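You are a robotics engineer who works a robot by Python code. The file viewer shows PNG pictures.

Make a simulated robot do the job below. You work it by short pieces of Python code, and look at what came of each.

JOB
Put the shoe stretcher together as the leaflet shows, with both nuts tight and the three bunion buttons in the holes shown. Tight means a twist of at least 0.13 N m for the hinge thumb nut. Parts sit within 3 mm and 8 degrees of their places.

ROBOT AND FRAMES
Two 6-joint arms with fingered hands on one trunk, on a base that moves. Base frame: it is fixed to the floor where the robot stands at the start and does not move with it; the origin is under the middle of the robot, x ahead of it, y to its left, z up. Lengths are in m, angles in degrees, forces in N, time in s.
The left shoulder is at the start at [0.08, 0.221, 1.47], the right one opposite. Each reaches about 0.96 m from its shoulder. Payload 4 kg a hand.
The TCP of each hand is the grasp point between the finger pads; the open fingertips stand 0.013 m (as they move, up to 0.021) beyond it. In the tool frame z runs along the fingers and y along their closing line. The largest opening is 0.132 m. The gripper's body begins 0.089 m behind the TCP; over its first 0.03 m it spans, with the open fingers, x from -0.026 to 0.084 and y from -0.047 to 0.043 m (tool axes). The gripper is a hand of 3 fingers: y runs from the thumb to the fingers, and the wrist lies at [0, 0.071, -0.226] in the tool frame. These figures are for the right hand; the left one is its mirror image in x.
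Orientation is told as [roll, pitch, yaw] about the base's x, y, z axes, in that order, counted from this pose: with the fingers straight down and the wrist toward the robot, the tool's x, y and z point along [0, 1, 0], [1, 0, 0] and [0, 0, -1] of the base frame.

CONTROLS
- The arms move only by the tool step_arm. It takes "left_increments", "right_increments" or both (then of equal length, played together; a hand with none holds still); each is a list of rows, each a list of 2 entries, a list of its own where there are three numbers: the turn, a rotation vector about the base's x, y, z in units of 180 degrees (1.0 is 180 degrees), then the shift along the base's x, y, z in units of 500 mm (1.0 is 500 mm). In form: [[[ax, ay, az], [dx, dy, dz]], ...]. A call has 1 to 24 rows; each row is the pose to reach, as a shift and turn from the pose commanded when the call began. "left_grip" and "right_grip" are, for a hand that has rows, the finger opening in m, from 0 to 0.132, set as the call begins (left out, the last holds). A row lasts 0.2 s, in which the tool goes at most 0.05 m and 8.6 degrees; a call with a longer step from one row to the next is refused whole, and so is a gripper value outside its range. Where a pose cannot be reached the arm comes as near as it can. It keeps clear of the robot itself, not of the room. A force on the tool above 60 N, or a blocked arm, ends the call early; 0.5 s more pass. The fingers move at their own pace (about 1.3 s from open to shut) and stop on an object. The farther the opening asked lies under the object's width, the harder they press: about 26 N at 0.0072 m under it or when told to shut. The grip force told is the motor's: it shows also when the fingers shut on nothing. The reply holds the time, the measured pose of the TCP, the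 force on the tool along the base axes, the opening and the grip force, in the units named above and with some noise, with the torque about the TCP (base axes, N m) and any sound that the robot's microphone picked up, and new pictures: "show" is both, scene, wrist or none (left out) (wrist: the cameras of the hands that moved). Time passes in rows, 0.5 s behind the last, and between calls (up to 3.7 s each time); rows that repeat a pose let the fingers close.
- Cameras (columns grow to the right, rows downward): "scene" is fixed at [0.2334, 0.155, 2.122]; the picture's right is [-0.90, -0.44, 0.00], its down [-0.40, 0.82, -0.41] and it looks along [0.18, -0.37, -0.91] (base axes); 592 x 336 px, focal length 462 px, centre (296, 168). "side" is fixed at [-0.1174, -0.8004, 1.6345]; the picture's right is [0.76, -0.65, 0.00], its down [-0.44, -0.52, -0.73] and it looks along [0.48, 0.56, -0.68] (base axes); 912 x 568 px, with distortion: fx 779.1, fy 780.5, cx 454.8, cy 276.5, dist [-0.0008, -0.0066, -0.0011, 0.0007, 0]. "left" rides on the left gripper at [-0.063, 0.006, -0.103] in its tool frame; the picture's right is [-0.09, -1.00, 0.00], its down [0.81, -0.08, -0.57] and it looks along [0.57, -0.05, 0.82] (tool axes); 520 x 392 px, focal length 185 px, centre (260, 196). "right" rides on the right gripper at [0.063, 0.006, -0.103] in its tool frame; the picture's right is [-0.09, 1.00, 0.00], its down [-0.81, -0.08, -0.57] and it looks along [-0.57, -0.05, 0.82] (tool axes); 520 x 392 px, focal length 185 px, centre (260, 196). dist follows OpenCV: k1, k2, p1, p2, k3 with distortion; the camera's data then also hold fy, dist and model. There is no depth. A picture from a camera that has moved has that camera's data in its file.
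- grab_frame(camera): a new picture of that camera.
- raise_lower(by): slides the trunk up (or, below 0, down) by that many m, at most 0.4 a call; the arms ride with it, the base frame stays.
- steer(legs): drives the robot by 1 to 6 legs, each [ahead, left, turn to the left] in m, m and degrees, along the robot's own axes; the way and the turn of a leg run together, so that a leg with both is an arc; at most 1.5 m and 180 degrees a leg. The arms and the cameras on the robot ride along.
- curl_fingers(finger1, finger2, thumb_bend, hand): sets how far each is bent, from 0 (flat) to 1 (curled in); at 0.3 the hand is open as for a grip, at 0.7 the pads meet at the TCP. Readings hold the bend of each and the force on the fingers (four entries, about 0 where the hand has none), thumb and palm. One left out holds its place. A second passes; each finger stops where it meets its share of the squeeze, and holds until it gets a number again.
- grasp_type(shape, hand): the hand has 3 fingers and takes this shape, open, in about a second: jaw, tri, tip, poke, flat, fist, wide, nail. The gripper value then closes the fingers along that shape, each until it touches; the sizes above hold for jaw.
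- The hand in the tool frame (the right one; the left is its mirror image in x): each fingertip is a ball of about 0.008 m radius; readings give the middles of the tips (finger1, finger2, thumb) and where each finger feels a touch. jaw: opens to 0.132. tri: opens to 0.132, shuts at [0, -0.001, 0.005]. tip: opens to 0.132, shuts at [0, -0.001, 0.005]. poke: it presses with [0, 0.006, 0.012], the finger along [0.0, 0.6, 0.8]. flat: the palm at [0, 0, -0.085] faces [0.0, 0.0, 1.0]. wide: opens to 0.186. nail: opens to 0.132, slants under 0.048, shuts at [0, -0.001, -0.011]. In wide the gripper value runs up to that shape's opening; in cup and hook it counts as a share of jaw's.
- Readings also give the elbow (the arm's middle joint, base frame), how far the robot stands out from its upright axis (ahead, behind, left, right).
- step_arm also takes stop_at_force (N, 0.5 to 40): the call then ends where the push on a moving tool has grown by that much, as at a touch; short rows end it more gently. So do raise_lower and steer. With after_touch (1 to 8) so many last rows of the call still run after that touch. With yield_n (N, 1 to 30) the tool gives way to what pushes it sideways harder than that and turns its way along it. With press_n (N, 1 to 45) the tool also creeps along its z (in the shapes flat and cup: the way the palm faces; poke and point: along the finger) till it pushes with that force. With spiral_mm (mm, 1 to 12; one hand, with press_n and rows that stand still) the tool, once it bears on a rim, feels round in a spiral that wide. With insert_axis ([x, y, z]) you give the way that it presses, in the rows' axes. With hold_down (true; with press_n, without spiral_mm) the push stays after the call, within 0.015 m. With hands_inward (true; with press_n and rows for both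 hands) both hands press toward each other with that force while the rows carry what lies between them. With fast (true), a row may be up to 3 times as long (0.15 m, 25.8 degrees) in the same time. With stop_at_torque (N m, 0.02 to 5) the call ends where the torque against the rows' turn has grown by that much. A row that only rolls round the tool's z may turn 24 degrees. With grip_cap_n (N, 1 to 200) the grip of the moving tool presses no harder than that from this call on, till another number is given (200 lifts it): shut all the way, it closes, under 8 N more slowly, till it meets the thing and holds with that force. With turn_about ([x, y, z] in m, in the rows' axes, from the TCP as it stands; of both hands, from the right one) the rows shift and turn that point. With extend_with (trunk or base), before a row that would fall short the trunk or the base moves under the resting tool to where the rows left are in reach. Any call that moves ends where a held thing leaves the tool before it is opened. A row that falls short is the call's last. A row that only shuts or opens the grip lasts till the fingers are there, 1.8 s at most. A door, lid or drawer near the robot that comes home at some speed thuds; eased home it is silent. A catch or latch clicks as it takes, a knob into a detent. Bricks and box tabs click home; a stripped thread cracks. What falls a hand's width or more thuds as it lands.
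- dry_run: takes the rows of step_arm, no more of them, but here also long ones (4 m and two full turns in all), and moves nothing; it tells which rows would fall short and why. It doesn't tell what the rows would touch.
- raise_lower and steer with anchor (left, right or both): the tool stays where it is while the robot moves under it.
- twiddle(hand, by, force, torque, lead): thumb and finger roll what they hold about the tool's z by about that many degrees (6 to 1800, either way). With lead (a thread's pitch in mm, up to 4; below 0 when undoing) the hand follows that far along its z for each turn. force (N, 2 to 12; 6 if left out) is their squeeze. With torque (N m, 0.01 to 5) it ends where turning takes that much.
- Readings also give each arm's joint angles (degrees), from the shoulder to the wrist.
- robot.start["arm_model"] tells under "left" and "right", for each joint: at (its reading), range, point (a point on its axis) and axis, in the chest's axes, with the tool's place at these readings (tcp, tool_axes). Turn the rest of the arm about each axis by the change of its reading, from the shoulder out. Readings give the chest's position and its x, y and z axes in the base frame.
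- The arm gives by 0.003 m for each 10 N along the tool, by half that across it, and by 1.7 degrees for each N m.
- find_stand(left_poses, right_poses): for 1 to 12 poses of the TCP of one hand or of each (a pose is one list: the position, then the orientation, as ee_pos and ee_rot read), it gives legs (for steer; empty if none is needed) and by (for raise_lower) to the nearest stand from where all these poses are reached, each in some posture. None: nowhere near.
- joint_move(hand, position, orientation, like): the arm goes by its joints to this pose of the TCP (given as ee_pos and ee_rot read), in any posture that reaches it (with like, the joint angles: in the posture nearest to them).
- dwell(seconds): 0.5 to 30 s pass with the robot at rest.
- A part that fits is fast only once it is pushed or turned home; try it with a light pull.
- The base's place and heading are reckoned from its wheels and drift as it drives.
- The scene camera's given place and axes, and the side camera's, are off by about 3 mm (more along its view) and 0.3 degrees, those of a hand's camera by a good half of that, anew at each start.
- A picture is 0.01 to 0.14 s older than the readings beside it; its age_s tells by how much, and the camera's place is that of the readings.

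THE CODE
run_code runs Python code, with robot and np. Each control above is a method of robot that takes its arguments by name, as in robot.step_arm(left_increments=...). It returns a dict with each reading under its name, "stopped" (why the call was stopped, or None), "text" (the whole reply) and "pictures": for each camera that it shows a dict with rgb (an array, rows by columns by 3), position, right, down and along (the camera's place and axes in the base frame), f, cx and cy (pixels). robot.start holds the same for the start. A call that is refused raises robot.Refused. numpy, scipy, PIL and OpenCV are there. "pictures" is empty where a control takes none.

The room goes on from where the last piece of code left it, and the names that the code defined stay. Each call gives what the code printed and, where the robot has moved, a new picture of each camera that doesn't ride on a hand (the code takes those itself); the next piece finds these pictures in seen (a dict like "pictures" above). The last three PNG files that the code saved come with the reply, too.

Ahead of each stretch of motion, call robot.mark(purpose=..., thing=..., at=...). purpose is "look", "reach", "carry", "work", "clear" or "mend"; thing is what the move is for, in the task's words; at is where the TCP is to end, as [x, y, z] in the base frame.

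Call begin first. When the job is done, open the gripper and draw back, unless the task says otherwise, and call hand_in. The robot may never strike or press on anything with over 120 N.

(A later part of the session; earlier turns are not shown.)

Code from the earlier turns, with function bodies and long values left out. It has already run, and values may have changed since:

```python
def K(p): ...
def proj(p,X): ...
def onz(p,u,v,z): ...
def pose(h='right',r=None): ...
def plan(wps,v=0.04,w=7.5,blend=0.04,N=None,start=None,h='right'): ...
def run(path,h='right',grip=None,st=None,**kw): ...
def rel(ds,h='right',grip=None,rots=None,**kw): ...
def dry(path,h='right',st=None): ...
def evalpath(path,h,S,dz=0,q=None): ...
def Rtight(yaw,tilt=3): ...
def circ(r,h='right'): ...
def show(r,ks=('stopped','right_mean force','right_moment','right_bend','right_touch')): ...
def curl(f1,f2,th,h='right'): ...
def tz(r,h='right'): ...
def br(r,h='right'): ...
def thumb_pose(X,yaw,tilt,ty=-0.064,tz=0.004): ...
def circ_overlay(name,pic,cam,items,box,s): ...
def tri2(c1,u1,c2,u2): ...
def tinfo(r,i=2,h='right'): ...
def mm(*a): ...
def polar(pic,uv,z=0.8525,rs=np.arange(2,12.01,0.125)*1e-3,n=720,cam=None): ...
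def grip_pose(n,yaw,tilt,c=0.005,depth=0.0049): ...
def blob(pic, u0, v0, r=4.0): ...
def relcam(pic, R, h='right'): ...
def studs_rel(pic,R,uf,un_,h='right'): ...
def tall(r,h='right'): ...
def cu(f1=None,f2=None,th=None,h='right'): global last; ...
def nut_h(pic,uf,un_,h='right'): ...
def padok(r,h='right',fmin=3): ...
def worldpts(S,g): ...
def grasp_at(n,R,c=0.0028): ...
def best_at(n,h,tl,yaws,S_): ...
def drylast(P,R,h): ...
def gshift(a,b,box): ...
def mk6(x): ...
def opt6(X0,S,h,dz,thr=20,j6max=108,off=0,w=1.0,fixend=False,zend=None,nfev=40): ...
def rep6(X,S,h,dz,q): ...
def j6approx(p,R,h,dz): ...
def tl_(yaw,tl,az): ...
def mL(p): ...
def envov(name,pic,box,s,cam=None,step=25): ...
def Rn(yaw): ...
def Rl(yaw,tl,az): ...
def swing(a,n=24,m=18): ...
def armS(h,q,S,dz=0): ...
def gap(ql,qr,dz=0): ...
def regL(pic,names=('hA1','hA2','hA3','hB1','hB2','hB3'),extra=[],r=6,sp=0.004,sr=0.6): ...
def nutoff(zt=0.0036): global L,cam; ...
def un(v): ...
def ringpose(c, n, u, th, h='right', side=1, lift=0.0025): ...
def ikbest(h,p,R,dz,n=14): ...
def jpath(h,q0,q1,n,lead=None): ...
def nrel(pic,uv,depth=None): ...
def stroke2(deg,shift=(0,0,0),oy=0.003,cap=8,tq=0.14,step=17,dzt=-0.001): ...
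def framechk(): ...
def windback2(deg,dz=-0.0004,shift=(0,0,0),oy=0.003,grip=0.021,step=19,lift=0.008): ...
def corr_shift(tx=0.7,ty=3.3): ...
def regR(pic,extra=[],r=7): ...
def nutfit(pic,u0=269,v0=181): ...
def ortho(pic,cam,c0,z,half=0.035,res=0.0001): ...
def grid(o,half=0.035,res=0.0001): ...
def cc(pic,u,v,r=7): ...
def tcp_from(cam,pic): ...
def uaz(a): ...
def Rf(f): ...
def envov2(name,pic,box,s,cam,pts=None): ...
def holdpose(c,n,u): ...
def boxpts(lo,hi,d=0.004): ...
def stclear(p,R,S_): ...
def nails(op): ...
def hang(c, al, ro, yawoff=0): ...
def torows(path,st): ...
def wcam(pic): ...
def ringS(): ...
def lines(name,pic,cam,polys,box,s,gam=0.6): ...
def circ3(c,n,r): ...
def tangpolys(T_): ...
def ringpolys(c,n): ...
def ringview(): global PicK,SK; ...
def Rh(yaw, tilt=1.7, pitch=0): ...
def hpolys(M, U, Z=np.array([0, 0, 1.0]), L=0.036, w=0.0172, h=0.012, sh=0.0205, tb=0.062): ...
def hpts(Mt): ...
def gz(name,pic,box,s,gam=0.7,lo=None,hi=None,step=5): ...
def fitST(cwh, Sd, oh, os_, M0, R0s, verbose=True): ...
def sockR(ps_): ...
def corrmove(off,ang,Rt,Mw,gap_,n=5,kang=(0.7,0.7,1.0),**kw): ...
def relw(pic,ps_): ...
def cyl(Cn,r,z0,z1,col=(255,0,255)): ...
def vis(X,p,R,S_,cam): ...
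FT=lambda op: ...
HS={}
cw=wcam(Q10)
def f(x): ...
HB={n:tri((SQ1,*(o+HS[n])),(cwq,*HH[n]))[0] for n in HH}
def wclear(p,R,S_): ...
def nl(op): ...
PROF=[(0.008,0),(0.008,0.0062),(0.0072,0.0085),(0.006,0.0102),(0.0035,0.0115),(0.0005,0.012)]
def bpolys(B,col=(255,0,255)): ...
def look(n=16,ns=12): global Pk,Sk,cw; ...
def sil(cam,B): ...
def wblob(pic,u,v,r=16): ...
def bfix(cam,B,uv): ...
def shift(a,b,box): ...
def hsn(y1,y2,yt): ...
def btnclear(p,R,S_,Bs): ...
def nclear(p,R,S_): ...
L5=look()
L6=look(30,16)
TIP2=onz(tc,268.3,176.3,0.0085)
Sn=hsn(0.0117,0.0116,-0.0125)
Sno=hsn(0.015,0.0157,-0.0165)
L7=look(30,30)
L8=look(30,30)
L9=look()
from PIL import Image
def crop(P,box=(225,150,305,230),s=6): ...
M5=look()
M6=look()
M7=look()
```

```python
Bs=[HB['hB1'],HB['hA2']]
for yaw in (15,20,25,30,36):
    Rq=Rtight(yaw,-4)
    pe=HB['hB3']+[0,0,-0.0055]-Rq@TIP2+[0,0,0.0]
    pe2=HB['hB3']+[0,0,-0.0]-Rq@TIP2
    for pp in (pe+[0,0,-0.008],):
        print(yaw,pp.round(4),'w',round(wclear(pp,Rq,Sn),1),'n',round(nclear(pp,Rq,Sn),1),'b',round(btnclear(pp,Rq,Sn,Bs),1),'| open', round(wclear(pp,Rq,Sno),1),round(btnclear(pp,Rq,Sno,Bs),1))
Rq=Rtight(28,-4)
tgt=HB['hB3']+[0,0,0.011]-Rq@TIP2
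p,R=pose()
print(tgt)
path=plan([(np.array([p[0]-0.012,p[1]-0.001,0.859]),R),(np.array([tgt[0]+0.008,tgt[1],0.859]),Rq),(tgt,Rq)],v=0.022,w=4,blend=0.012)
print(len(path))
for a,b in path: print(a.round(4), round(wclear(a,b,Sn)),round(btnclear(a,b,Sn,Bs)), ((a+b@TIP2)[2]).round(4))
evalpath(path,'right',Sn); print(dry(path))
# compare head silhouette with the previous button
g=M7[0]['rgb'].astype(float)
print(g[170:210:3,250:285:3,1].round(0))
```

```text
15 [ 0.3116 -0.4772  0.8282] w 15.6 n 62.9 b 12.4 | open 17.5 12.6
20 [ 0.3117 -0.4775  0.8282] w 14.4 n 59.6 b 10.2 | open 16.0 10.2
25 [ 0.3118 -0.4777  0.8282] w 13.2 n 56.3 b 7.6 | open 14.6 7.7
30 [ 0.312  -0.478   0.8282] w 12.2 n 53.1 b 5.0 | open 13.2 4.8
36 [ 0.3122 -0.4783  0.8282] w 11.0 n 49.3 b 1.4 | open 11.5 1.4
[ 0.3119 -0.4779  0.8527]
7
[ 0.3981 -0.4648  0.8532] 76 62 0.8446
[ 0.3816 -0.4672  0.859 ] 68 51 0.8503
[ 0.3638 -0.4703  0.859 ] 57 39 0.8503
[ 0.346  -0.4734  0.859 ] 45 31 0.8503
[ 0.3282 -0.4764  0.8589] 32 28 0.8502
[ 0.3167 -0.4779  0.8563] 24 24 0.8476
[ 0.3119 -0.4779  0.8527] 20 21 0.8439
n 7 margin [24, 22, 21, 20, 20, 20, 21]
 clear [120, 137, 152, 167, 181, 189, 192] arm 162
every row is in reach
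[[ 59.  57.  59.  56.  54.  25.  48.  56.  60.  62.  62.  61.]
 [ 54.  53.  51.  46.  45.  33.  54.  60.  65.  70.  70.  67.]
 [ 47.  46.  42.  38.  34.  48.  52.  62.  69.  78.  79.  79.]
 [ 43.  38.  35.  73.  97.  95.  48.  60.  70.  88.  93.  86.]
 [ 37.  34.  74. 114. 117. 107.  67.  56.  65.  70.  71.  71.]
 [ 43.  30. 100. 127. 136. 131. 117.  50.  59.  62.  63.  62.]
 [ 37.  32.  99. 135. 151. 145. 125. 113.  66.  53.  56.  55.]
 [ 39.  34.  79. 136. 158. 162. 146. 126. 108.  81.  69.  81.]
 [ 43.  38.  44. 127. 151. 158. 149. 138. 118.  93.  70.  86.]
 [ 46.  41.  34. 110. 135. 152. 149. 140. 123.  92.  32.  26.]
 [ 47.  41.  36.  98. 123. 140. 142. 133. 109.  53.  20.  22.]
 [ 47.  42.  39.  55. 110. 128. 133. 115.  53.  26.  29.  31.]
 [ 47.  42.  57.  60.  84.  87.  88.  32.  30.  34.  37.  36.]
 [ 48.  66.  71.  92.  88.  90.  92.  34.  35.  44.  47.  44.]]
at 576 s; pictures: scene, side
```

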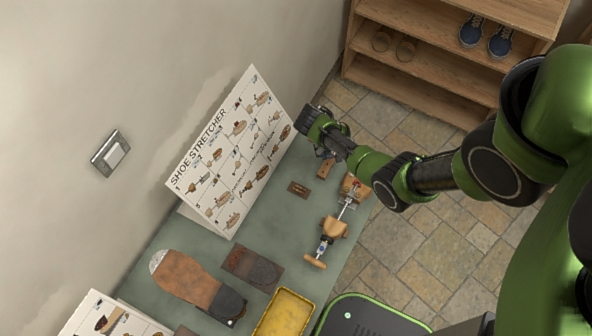

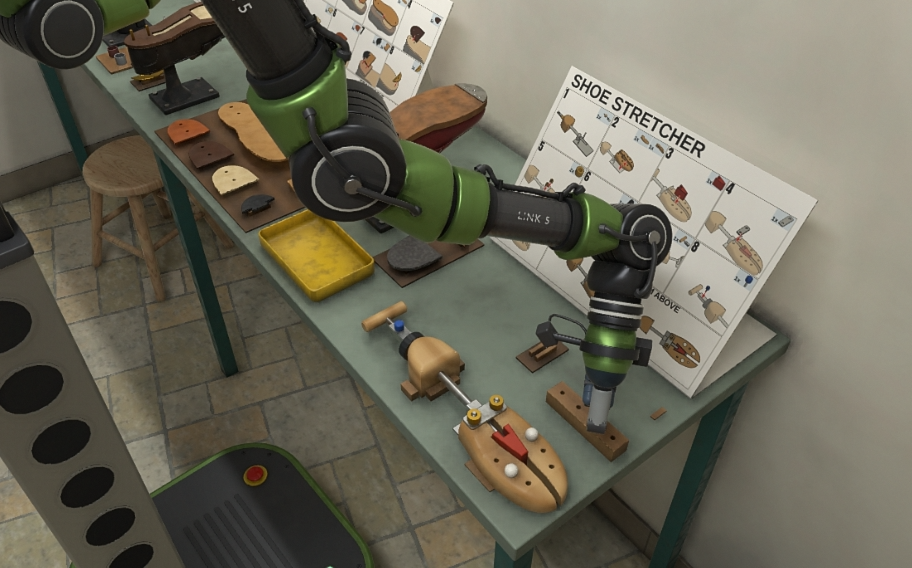

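```python
Rq=Rtight(20,-4)
print(Rq.round(3))
tgt=HB['hB3']+[0,0,0.011]-Rq@TIP2
p,R=pose()
path=plan([(np.array([p[0]-0.012,p[1]-0.001,0.859]),R),(np.array([tgt[0]+0.008,tgt[1],0.859]),Rq),(tgt,Rq)],v=0.02,w=4,blend=0.012)
evalpath(path,'right',Sn); d=dry(path); print(d)
assert 'every row' in d
robot.mark(purpose='carry',thing='bunion button',at=tgt.round(4).tolist())
run(path)
M8=look()
Image.fromarray(np.hstack([crop(M7[0]),crop(M8[0])])).save('a.png')
gz('b.png',M8[0],(235,140,305,210),12)
gz('c.png',M8[1],(510,420,590,500),10)
print(pose())
```

```text
[[-0.342  0.937 -0.066]
 [ 0.94   0.341 -0.024]
 [ 0.    -0.07  -0.998]]
n 7 margin [24, 21, 20, 18, 17, 16, 17]
 clear [121, 138, 152, 165, 179, 187, 190] arm 162
every row is in reach
t 577.3 stopped None
  ee_pos [0.3118, -0.4782, 0.8536];  ee_rot [0.0, 3.9, 19.8];  force [0.2, 0.6, -0.7];  moment [-0.01, -0.02, 0.01];  gripper_width 0.0066;  grasp_force 5.3;  finger forces [1.7, 2.6, 0.0, 0.0, 2.9, 0.0];  fingertips [[0.0124, 0.0112, -0.0108], [-0.0123, 0.0112, -0.0109], [-0.0003, -0.0116, -0.0118]];  joint angles [36.2, 5.2, 0.0, 66.8, -35.4, -98.4, -52.8]; chest [0.0034, -0.0004, 1.5868]
  | right_touch: [[0.0054, 0.0074, -0.0071], [-0.0068, 0.0074, -0.0084], [-0.0006, -0.0051, -0.0094]]
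  | right joints allow a turn about the tool's z of: [240.0, -110.0]
(array([ 0.3118, -0.4782,  0.8536]), array([[-0.3387,  0.9387, -0.064 ],
       [ 0.9409,  0.338 , -0.023 ],
       [ 0.    , -0.068 , -0.9977]]))
at 577 s; pictures: scene, side, a.png, b.png, c.png
```

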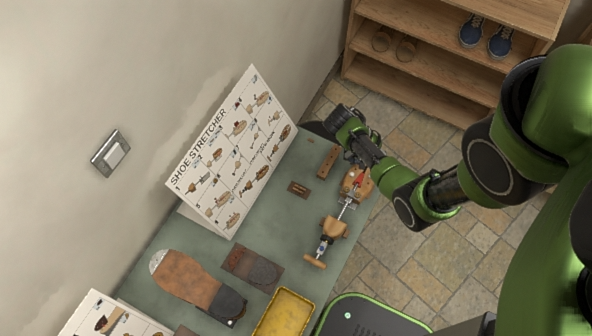

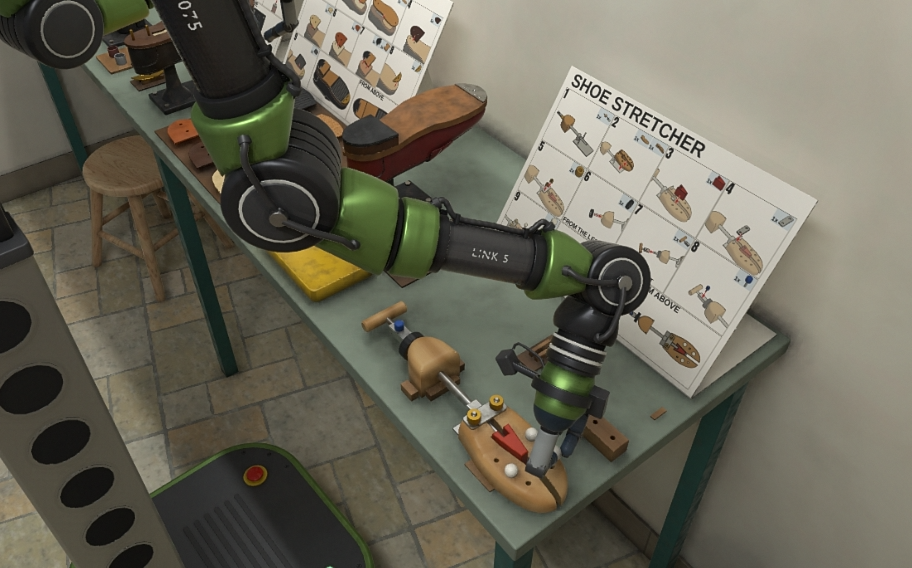

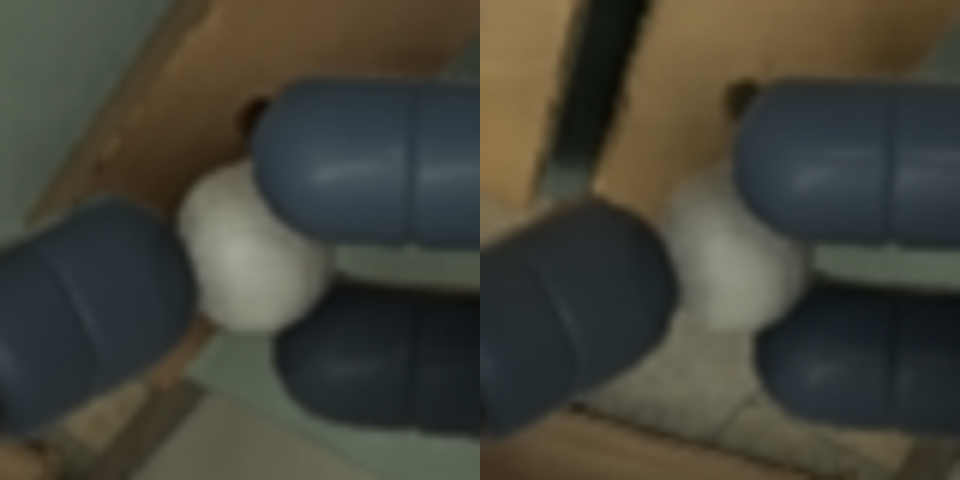

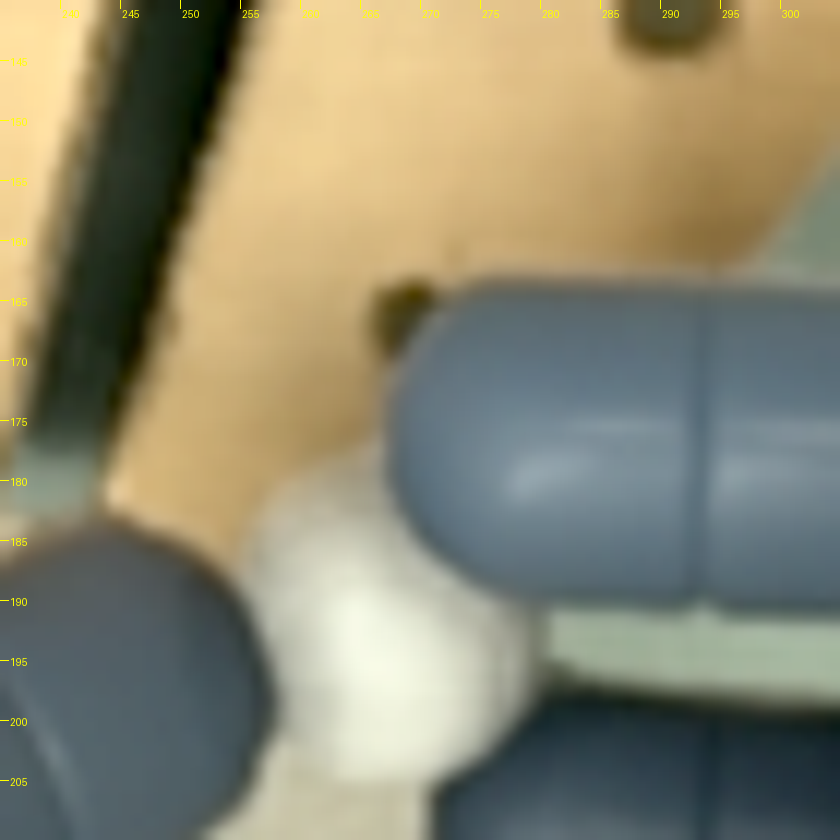

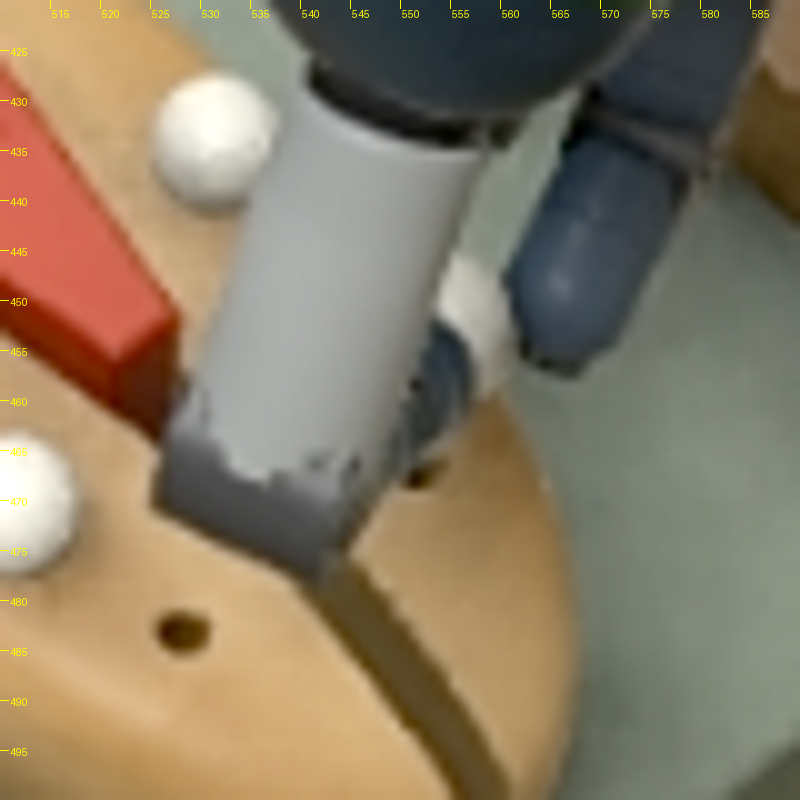

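```python
p,R=pose()
for uv in ((269.2,166.7),(269.5,166.9),(290.3,140.5)):
    H=onz(cw,uv[0],uv[1],0.8331); print(uv,H.round(4),((H-(p+R@TIP2))*1e3).round(1))
names=[k for k in globals() if len(k)<=3 and k[0] in 'L' and k[1:].isdigit()]
print(names)
ims=[crop(globals()[k][0],s=4) for k in sorted(names,key=lambda k:int(k[1:])) if isinstance(globals()[k],tuple)][-6:]
ims.append(crop(M8[0],s=4)); 
while len(ims)%4: ims.append(ims[-1]*0)
rows=[np.hstack(ims[i:i+4]) for i in range(0,len(ims),4)]
im=np.vstack(rows).astype(float)
Image.fromarray((255*np.clip(im/190,0,1)**0.8).astype(np.uint8)).save('a.png')
```

```text
(269.2, 166.7) [ 0.3147 -0.4755  0.8331] [ -0.1   1.4 -11.8]
(269.5, 166.9) [ 0.315  -0.4756  0.8331] [  0.2   1.3 -11.8]
(290.3, 140.5) [ 0.3228 -0.4532  0.8331] [  7.9  23.6 -11.8]
['L0', 'L7', 'L1', 'L2', 'L3', 'L4', 'L5', 'L6', 'L8', 'L9', 'L10']
at 577 s; pictures: a.png
```

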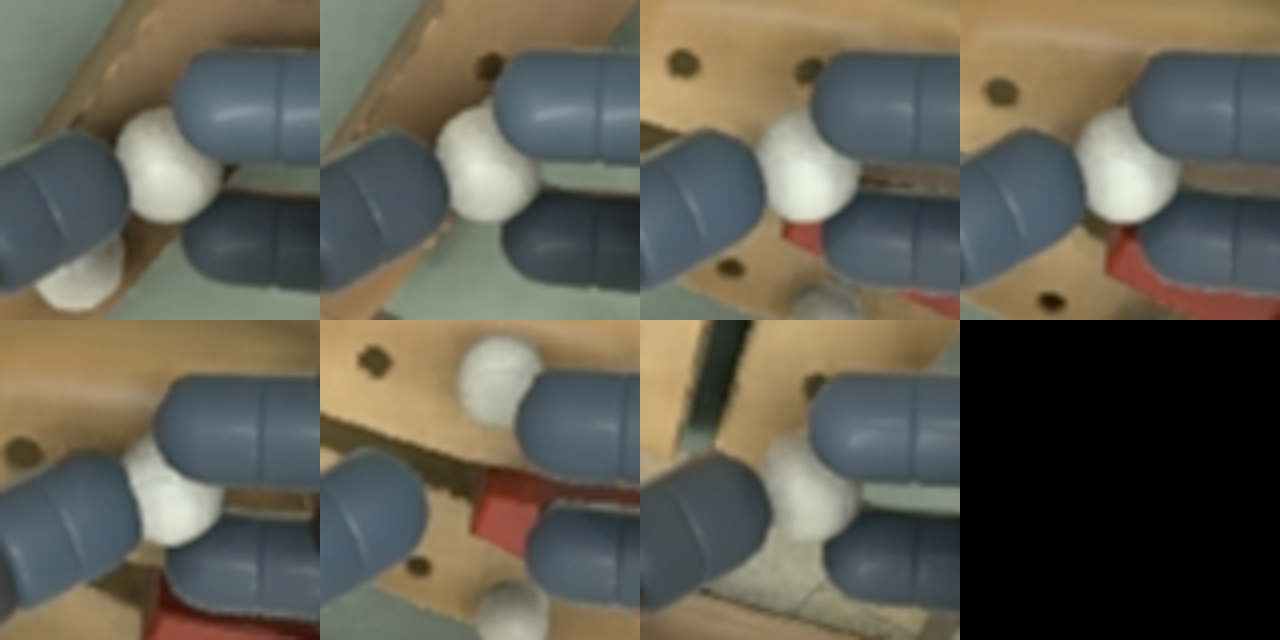

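```python
import cv2
def headc(P):
    a=P['rgb'].astype(float)[170:212,250:286]
    up=cv2.resize(a,None,fx=6,fy=6,interpolation=cv2.INTER_CUBIC)
    return up
A=headc(L6[0]);B=headc(M7[0])
Image.fromarray(np.clip(np.hstack([A,B,np.abs(A-B)*3])*1.4,0,255).astype(np.uint8)).resize((1296,504)).save('a.png')
d=np.array([0.0,1.2,-8.6])*1e-3
p,R=pose()
robot.mark(purpose='carry',thing='bunion button',at=(p+d).round(4).tolist())
rel([d*np.array([1,1,0.35])*[0.6,0.6,1],d*np.array([1,1,0.75]),d])
M9=look()
gz('b.png',M9[0],(235,140,305,210),12)
gz('c.png',M9[1],(525,440,575,490),16)
print(pose())
```

```text
t 578.4 stopped None
  ee_pos [0.3107, -0.4764, 0.845];  ee_rot [0.0, 3.9, 19.8];  force [-0.7, -0.8, 0.2];  moment [0.0, -0.01, 0.03];  gripper_width 0.0066;  grasp_force 5.5;  finger forces [1.8, 2.6, 0.0, 0.0, 2.9, 0.0];  fingertips [[0.0124, 0.0112, -0.0108], [-0.0123, 0.0112, -0.0109], [-0.0003, -0.0116, -0.0118]];  joint angles [36.1, 5.7, 0.0, 64.6, -35.3, -97.0, -51.7]; chest [0.0034, -0.0004, 1.5868]
  | right_touch: [[0.005, 0.0072, -0.0083], [-0.0072, 0.0068, -0.0087], [-0.0001, -0.0053, -0.0086]]
  | right joints allow a turn about the tool's z of: [240.0, -110.0]
(array([ 0.3107, -0.4764,  0.845 ]), array([[-0.3387,  0.9387, -0.064 ],
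       [ 0.9409,  0.338 , -0.023 ],
       [ 0.    , -0.068 , -0.9977]]))
at 578 s; pictures: scene, side, a.png, b.png, c.png
```

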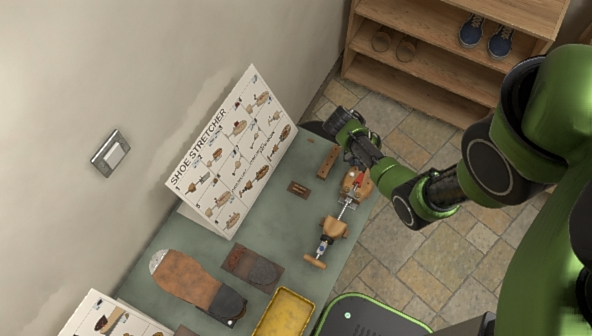

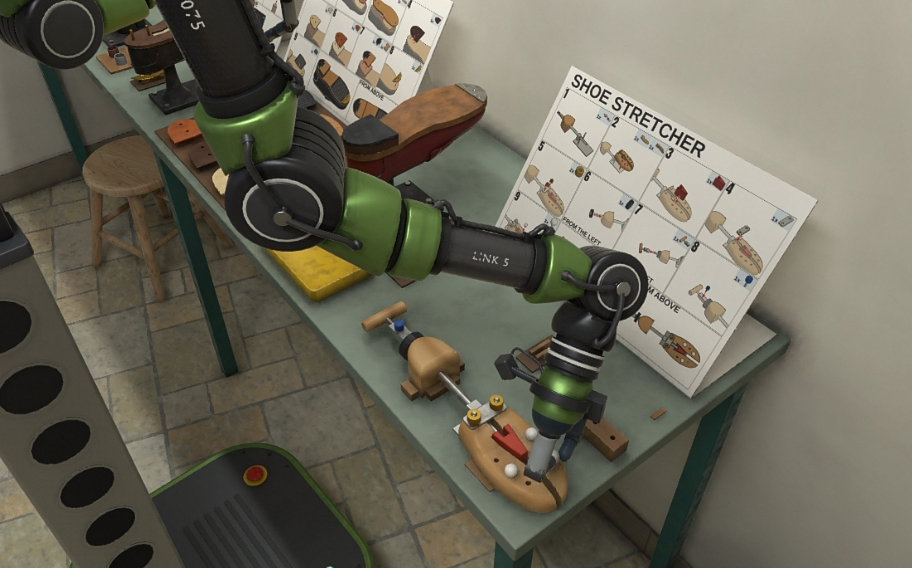

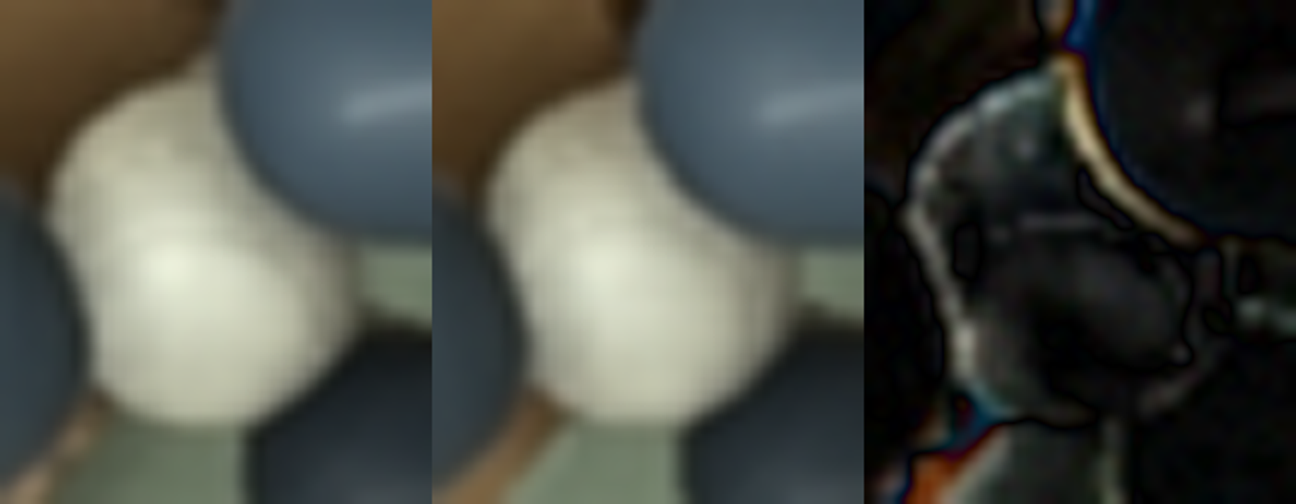

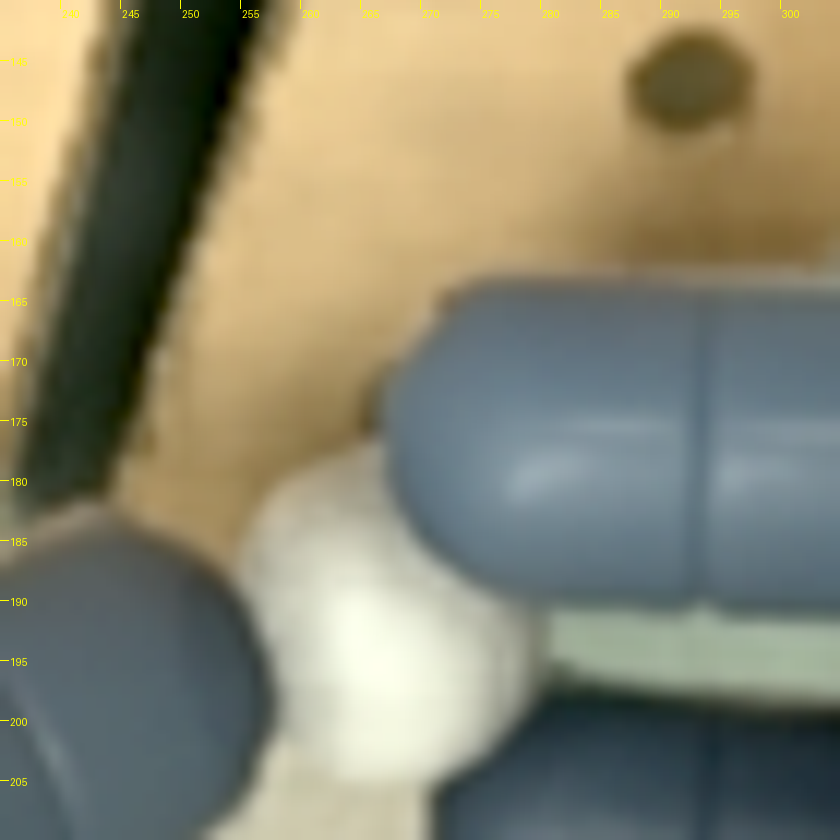

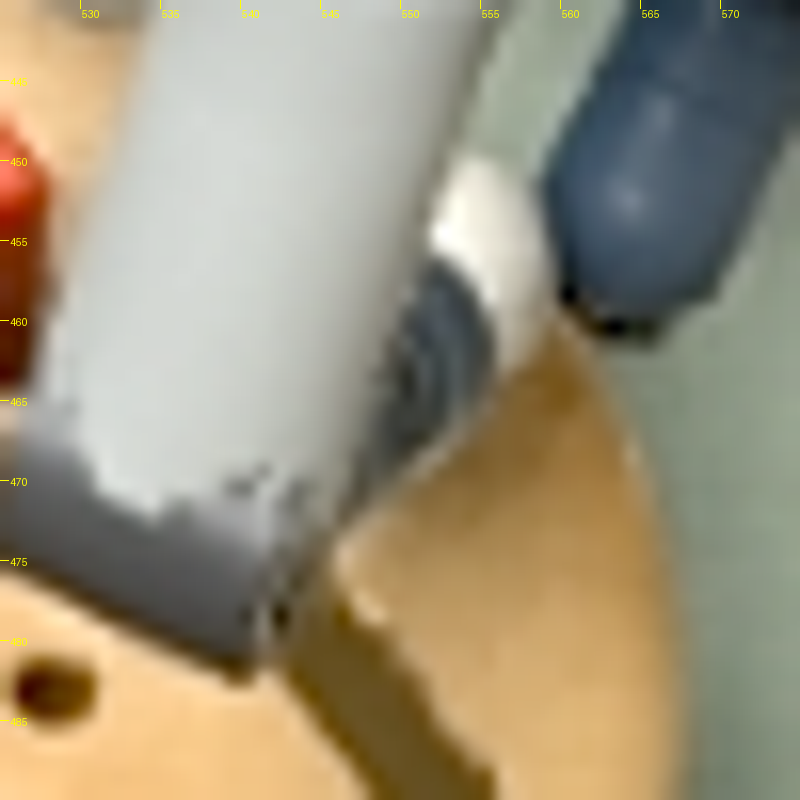

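```python
p,R=pose()
H2=onz(cw,292.3,146.7,0.8331); H3=H2+np.array([0.3148-0.3228,-0.4755+0.4532,0])
off=H3-(p+R@TIP2); print((off*1e3).round(1))
assert np.linalg.norm(off[:2])<0.0011
robot.mark(purpose='carry',thing='bunion button',at=(p+[0,0,-0.0165]).round(4).tolist())
zs=[0.8,1.8,3,4.5,6,8,10,12,14,15.5,17,18.5,20,21]
r=rel([[0,0,-z*1e-3] for z in zs],stop_at_force=2.5)
M10=look()
gz('b.png',M10[0],(235,140,305,210),12)
gz('c.png',M10[1],(525,440,575,490),16)
print(pose(), (pose()[0]-p)*1e3)
```

```text
[ 0.9  0.6 -3.2]
t 580.3 stopped stopped in row 7 (right hand): the force on the tool changed by as much as was asked; the commanded pose now lies on the row's line, as far along as the tool got
  ee_pos [0.3119, -0.4772, 0.8403];  ee_rot [0.1, 4.0, 19.7];  force [-0.2, 0.9, 1.0];  moment [0.03, -0.02, -0.01];  gripper_width 0.0053;  grasp_force 4.3;  finger forces [2.1, 2.6, 0.0, 0.0, 2.1, 0.0];  fingertips [[0.012, 0.0098, -0.0111], [-0.0115, 0.0101, -0.0111], [-0.0001, -0.0096, -0.0124]];  joint angles [36.1, 6.2, 0.0, 63.0, -35.3, -96.2, -51.1]; chest [0.0035, -0.0004, 1.5868]
  | right_touch: [[0.0068, 0.0049, -0.0064], [-0.0072, 0.0061, -0.007], [-0.0008, -0.0052, -0.0109]]
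  | right joints allow a turn about the tool's z of: [240.0, -110.0]
  | stopped in row 7 (right hand): the force on the tool changed by as much as was asked; the commanded pose now lies on the row's line, as far along as the tool got
(array([ 0.3119, -0.4772,  0.8403]), array([[-0.337 ,  0.9392, -0.0663],
       [ 0.9415,  0.3363, -0.0219],
       [ 0.0017, -0.0698, -0.9976]])) [ 1.2 -0.8 -4.7]
at 580 s; pictures: scene, side, b.png, c.png
```

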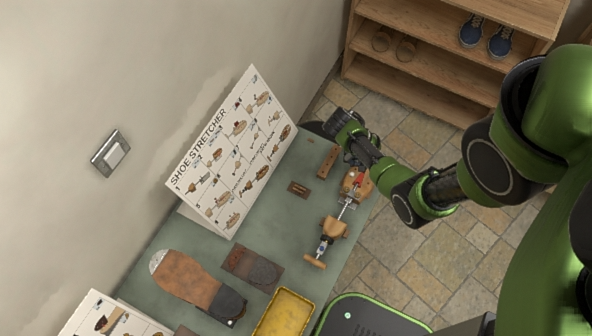

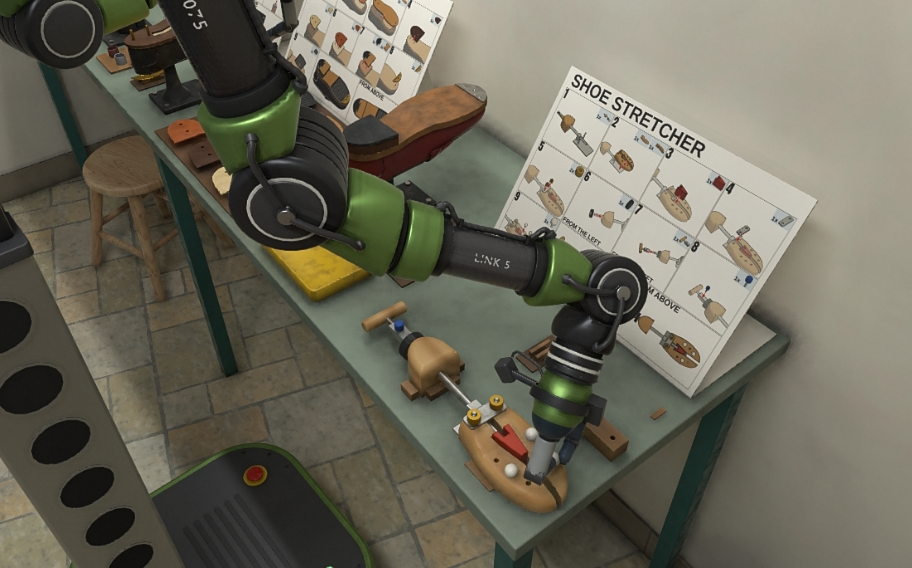

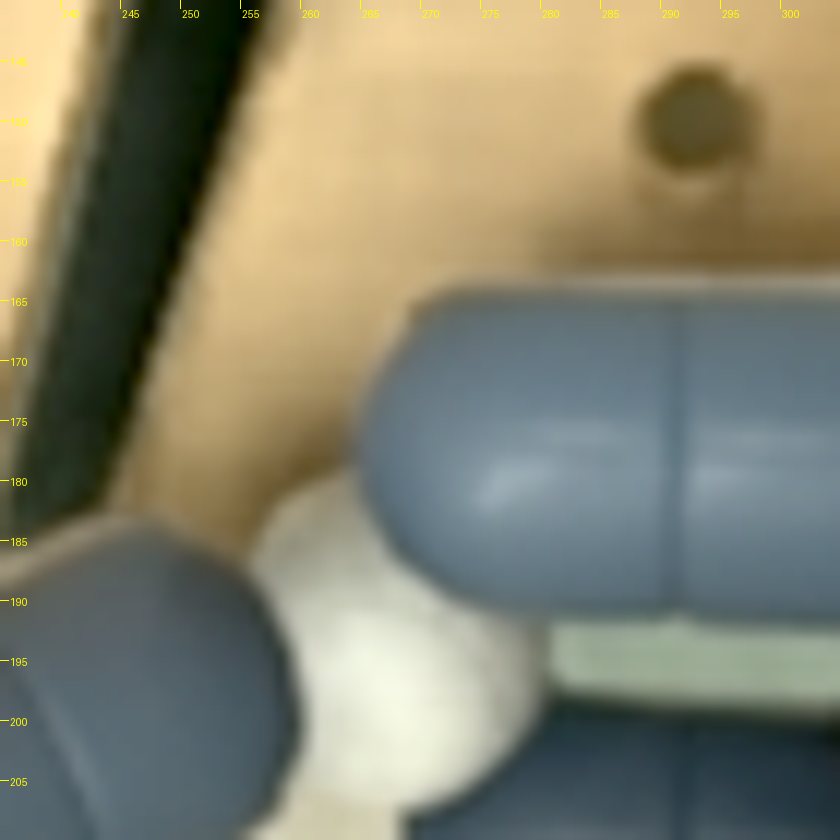

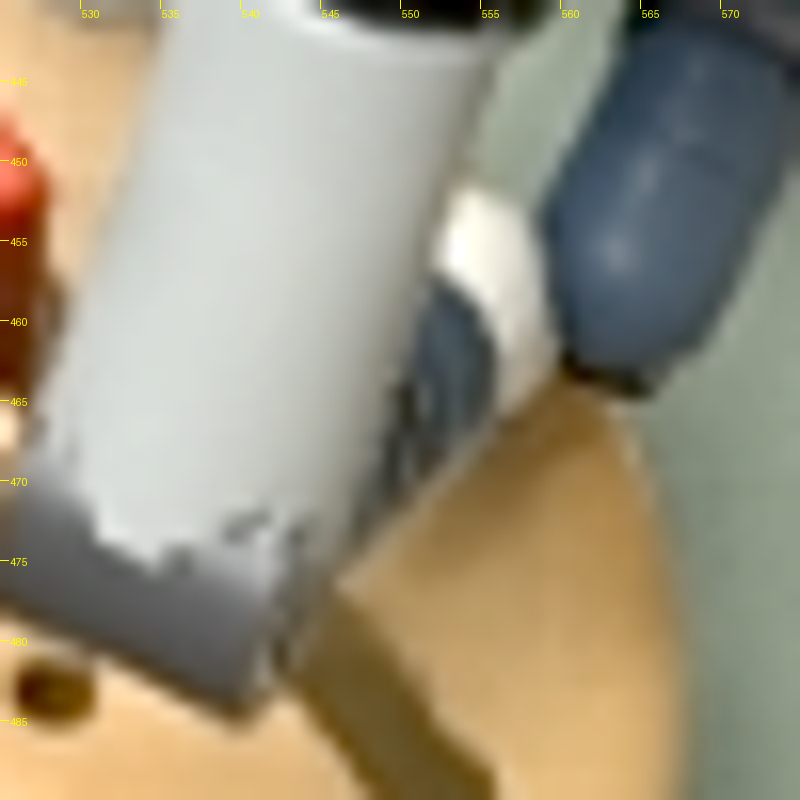

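```python
M10=look(32,24)
def big(P,box=(250,162,286,212),s=10,hi=200,g=0.7):
    a=P['rgb'][box[1]:box[3],box[0]:box[2]].astype(np.float32)
    up=cv2.resize(a,None,fx=s,fy=s,interpolation=cv2.INTER_CUBIC)
    return (255*np.clip(up/hi,0,1)**g).astype(np.uint8)
top=np.hstack([big(x[0]) for x in (L5,L6,L7,L8)]);bot=np.hstack([big(x[0]) for x in (M7,M8,M9,M10)])
Image.fromarray(np.vstack([top,bot])).save('a.png')
```

```text
at 580 s; pictures: a.png
```

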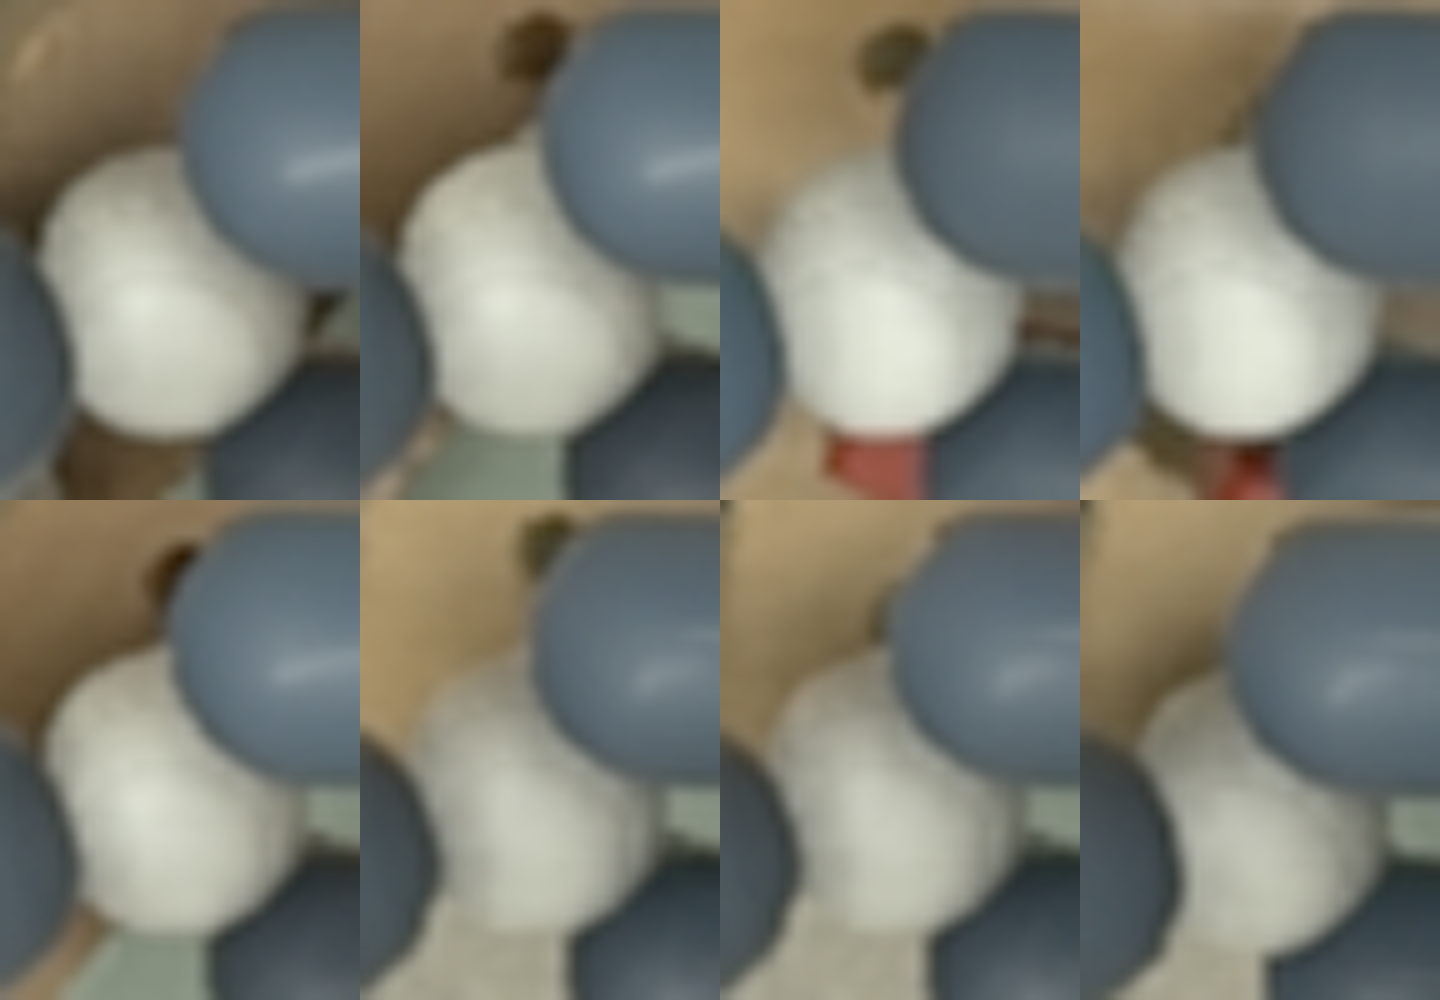

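```python
print(PROF)
def bigs(P,box=(540,444,570,474),s=16):
    a=P['rgb'][box[1]:box[3],box[0]:box[2]].astype(np.float32)
    up=cv2.resize(a,None,fx=s,fy=s,interpolation=cv2.INTER_CUBIC)
    return (255*np.clip(up/255,0,1)**0.9).astype(np.uint8)
Image.fromarray(np.hstack([bigs(x[1]) for x in (M8,M9,M10)])).save('a.png')
side=M10[1]
for B in (HB['hB1'],HB['hA2'],HB['hB3'],HB['hB3']+[0,0,0.014]):
    print(B,sil(side,B), proj(side,B))
for X in (M8,M9,M10,L7,L8,L9):
    p_,R_=X[2]; print(p_, (p_+R_@TIP2).round(4))
gz('b.png',L8[1],(485,445,535,495),12,gam=0.9); gz('c.png',L9[1],(485,445,535,495),12,gam=0.9)
```

```text
[(0.008, 0), (0.008, 0.0062), (0.0072, 0.0085), (0.006, 0.0102), (0.0035, 0.0115), (0.0005, 0.012)]
[ 0.3268 -0.4298  0.8331] (array([532.9932, 435.616 ]), array([13.3388, 14.3591])) [532.8072 437.3803]
[ 0.2713 -0.451   0.8331] (array([512.2833, 472.2551]), array([13.7692, 15.1321])) [512.1406 473.9505]
[ 0.3147 -0.4761  0.8329] (array([553.1593, 465.7117]), array([13.9035, 14.9848])) [552.9165 467.4174]
[ 0.3147 -0.4761  0.8469] (array([554.1785, 458.9795]), array([14.0539, 15.1024])) [553.9305 460.7261]
[ 0.3118 -0.4782  0.8536] [ 0.3148 -0.4768  0.8449]
[ 0.3107 -0.4764  0.845 ] [ 0.3137 -0.475   0.8363]
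[ 0.3119 -0.4772  0.8403] [ 0.3149 -0.4758  0.8315]
[ 0.2724 -0.4526  0.8547] [ 0.2709 -0.4497  0.846 ]
[ 0.2729 -0.4539  0.8442] [ 0.2714 -0.451   0.8355]
[ 0.2735 -0.4529  0.8279] [ 0.272  -0.4499  0.8192]
at 580 s; pictures: a.png, b.png, c.png
```

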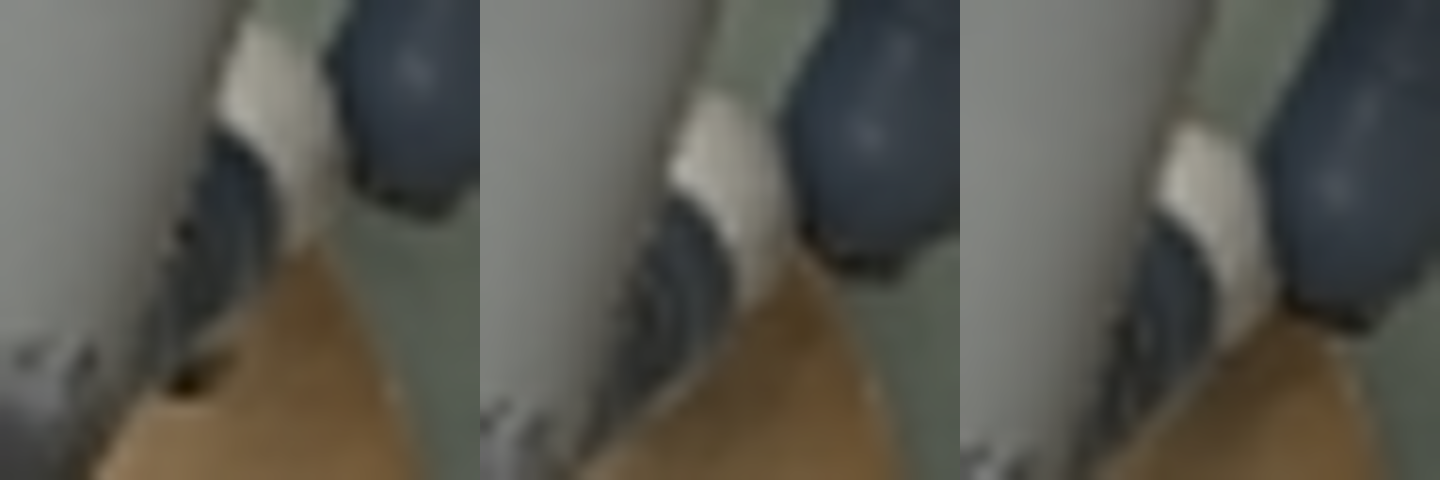

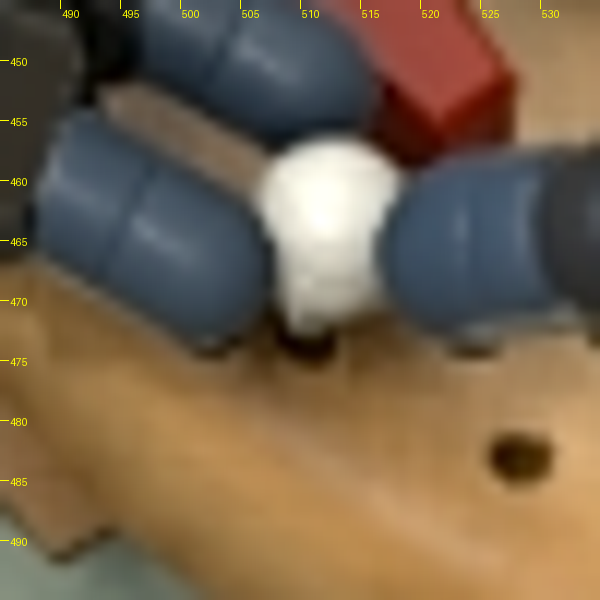

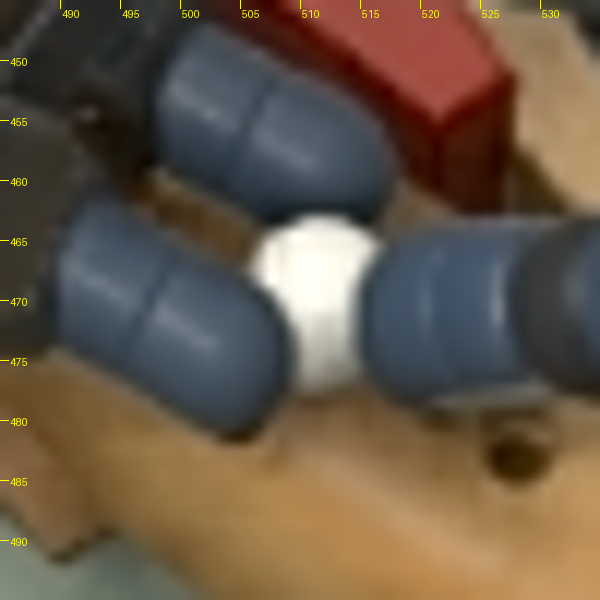

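```python
from scipy.ndimage import map_coordinates
from scipy.optimize import least_squares
def edges(P,c,angs,r0=9,r1=17):
    a=P['rgb'].astype(float);out=[]
    for t in angs:
        d=np.array([np.cos(np.radians(t)),np.sin(np.radians(t))]);rs=np.arange(r0,r1,0.05)
        uv=np.array(c)+rs[:,None]*d
        col=np.stack([map_coordinates(a[...,k],[uv[:,1]-0.5,uv[:,0]-0.5],order=3) for k in range(3)],1)
        g=np.linalg.norm(np.gradient(col,axis=0),axis=1)
        g=np.convolve(g,np.hanning(15),'same');i=np.argmax(g[10:-10])+10
        out.append(uv[i])
    return np.array(out)
ARC={'L6':(L6,(266.9,191.1),[range(200,262,6),range(84,120,6),range(4,24,6)]),
     'L8':(L8,(266.9,191.1),[range(200,262,6),range(84,120,6),range(4,24,6)]),
     'M7':(M7,(267.2,191.3),[range(200,262,6),range(84,120,6),range(4,24,6)]),
     'M9':(M9,(267.2,191.3),[range(200,262,6),range(84,120,6),range(4,24,6)]),
     'M10':(M10,(267.7,193.3),[range(214,256,6),range(90,118,6),range(0,20,6)])}
ED={};ims=[]
for k,(X,c,arcs) in ARC.items():
    E=np.vstack([edges(X[0],c,list(a)) for a in arcs]);ED[k]=E
    im=big(X[0],s=8).copy()
    for u,v in E: cv2.circle(im,(int((u-250)*8),int((v-162)*8)),2,(255,0,255),-1)
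    ims.append(im)
Image.fromarray(np.hstack(ims)).save('a.png')
for k in ED: print(k,ED[k].round(1).tolist())
```

```text
L6 [[254.4, 186.5], [254.6, 185.1], [255.2, 183.8], [255.9, 182.5], [256.7, 181.2], [257.8, 180.2], [259.0, 179.3], [260.2, 178.4], [261.5, 177.8], [262.9, 177.3], [264.4, 176.9], [268.4, 205.1], [266.9, 205.1], [265.4, 205.1], [263.9, 205.0], [262.5, 204.7], [261.1, 204.1], [276.4, 191.8], [278.6, 193.2], [278.6, 194.5], [279.4, 196.2]]
L8 [[254.4, 186.6], [254.9, 185.2], [255.5, 184.0], [256.2, 182.7], [256.9, 181.4], [257.9, 180.4], [259.0, 179.4], [260.3, 178.7], [261.7, 178.1], [263.0, 177.5], [264.4, 177.1], [268.4, 205.5], [266.9, 205.6], [265.4, 205.5], [263.9, 205.3], [262.4, 205.0], [261.0, 204.4], [280.0, 192.0], [279.8, 193.4], [279.2, 194.6], [279.1, 196.0]]
M7 [[254.9, 186.8], [255.0, 185.3], [255.6, 184.0], [256.2, 182.7], [257.1, 181.6], [258.1, 180.5], [259.2, 179.5], [260.6, 178.9], [261.9, 178.1], [263.3, 177.8], [264.7, 177.2], [268.6, 205.0], [267.2, 205.0], [265.8, 205.0], [264.3, 205.0], [262.9, 204.5], [261.6, 204.0], [281.0, 192.3], [281.0, 193.7], [278.8, 194.6], [278.5, 195.9]]
M9 [[254.9, 186.8], [255.1, 185.4], [255.8, 184.2], [256.6, 183.0], [257.3, 181.7], [258.2, 180.6], [259.4, 179.8], [260.7, 179.1], [262.0, 178.4], [263.4, 177.9], [264.7, 177.2], [268.6, 204.8], [267.2, 204.9], [265.8, 205.0], [264.3, 205.0], [262.9, 204.6], [261.6, 204.0], [281.0, 192.3], [280.9, 193.7], [278.7, 194.6], [278.6, 195.9]]
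M10 [[256.5, 185.7], [257.0, 184.3], [257.8, 183.0], [258.7, 181.8], [260.0, 181.0], [261.3, 180.2], [262.8, 179.7], [267.7, 207.1], [266.3, 207.0], [264.8, 206.8], [263.5, 206.1], [262.1, 206.0], [281.1, 193.3], [281.0, 194.7], [281.5, 196.2], [279.8, 197.2]]
at 580 s; pictures: a.png
```

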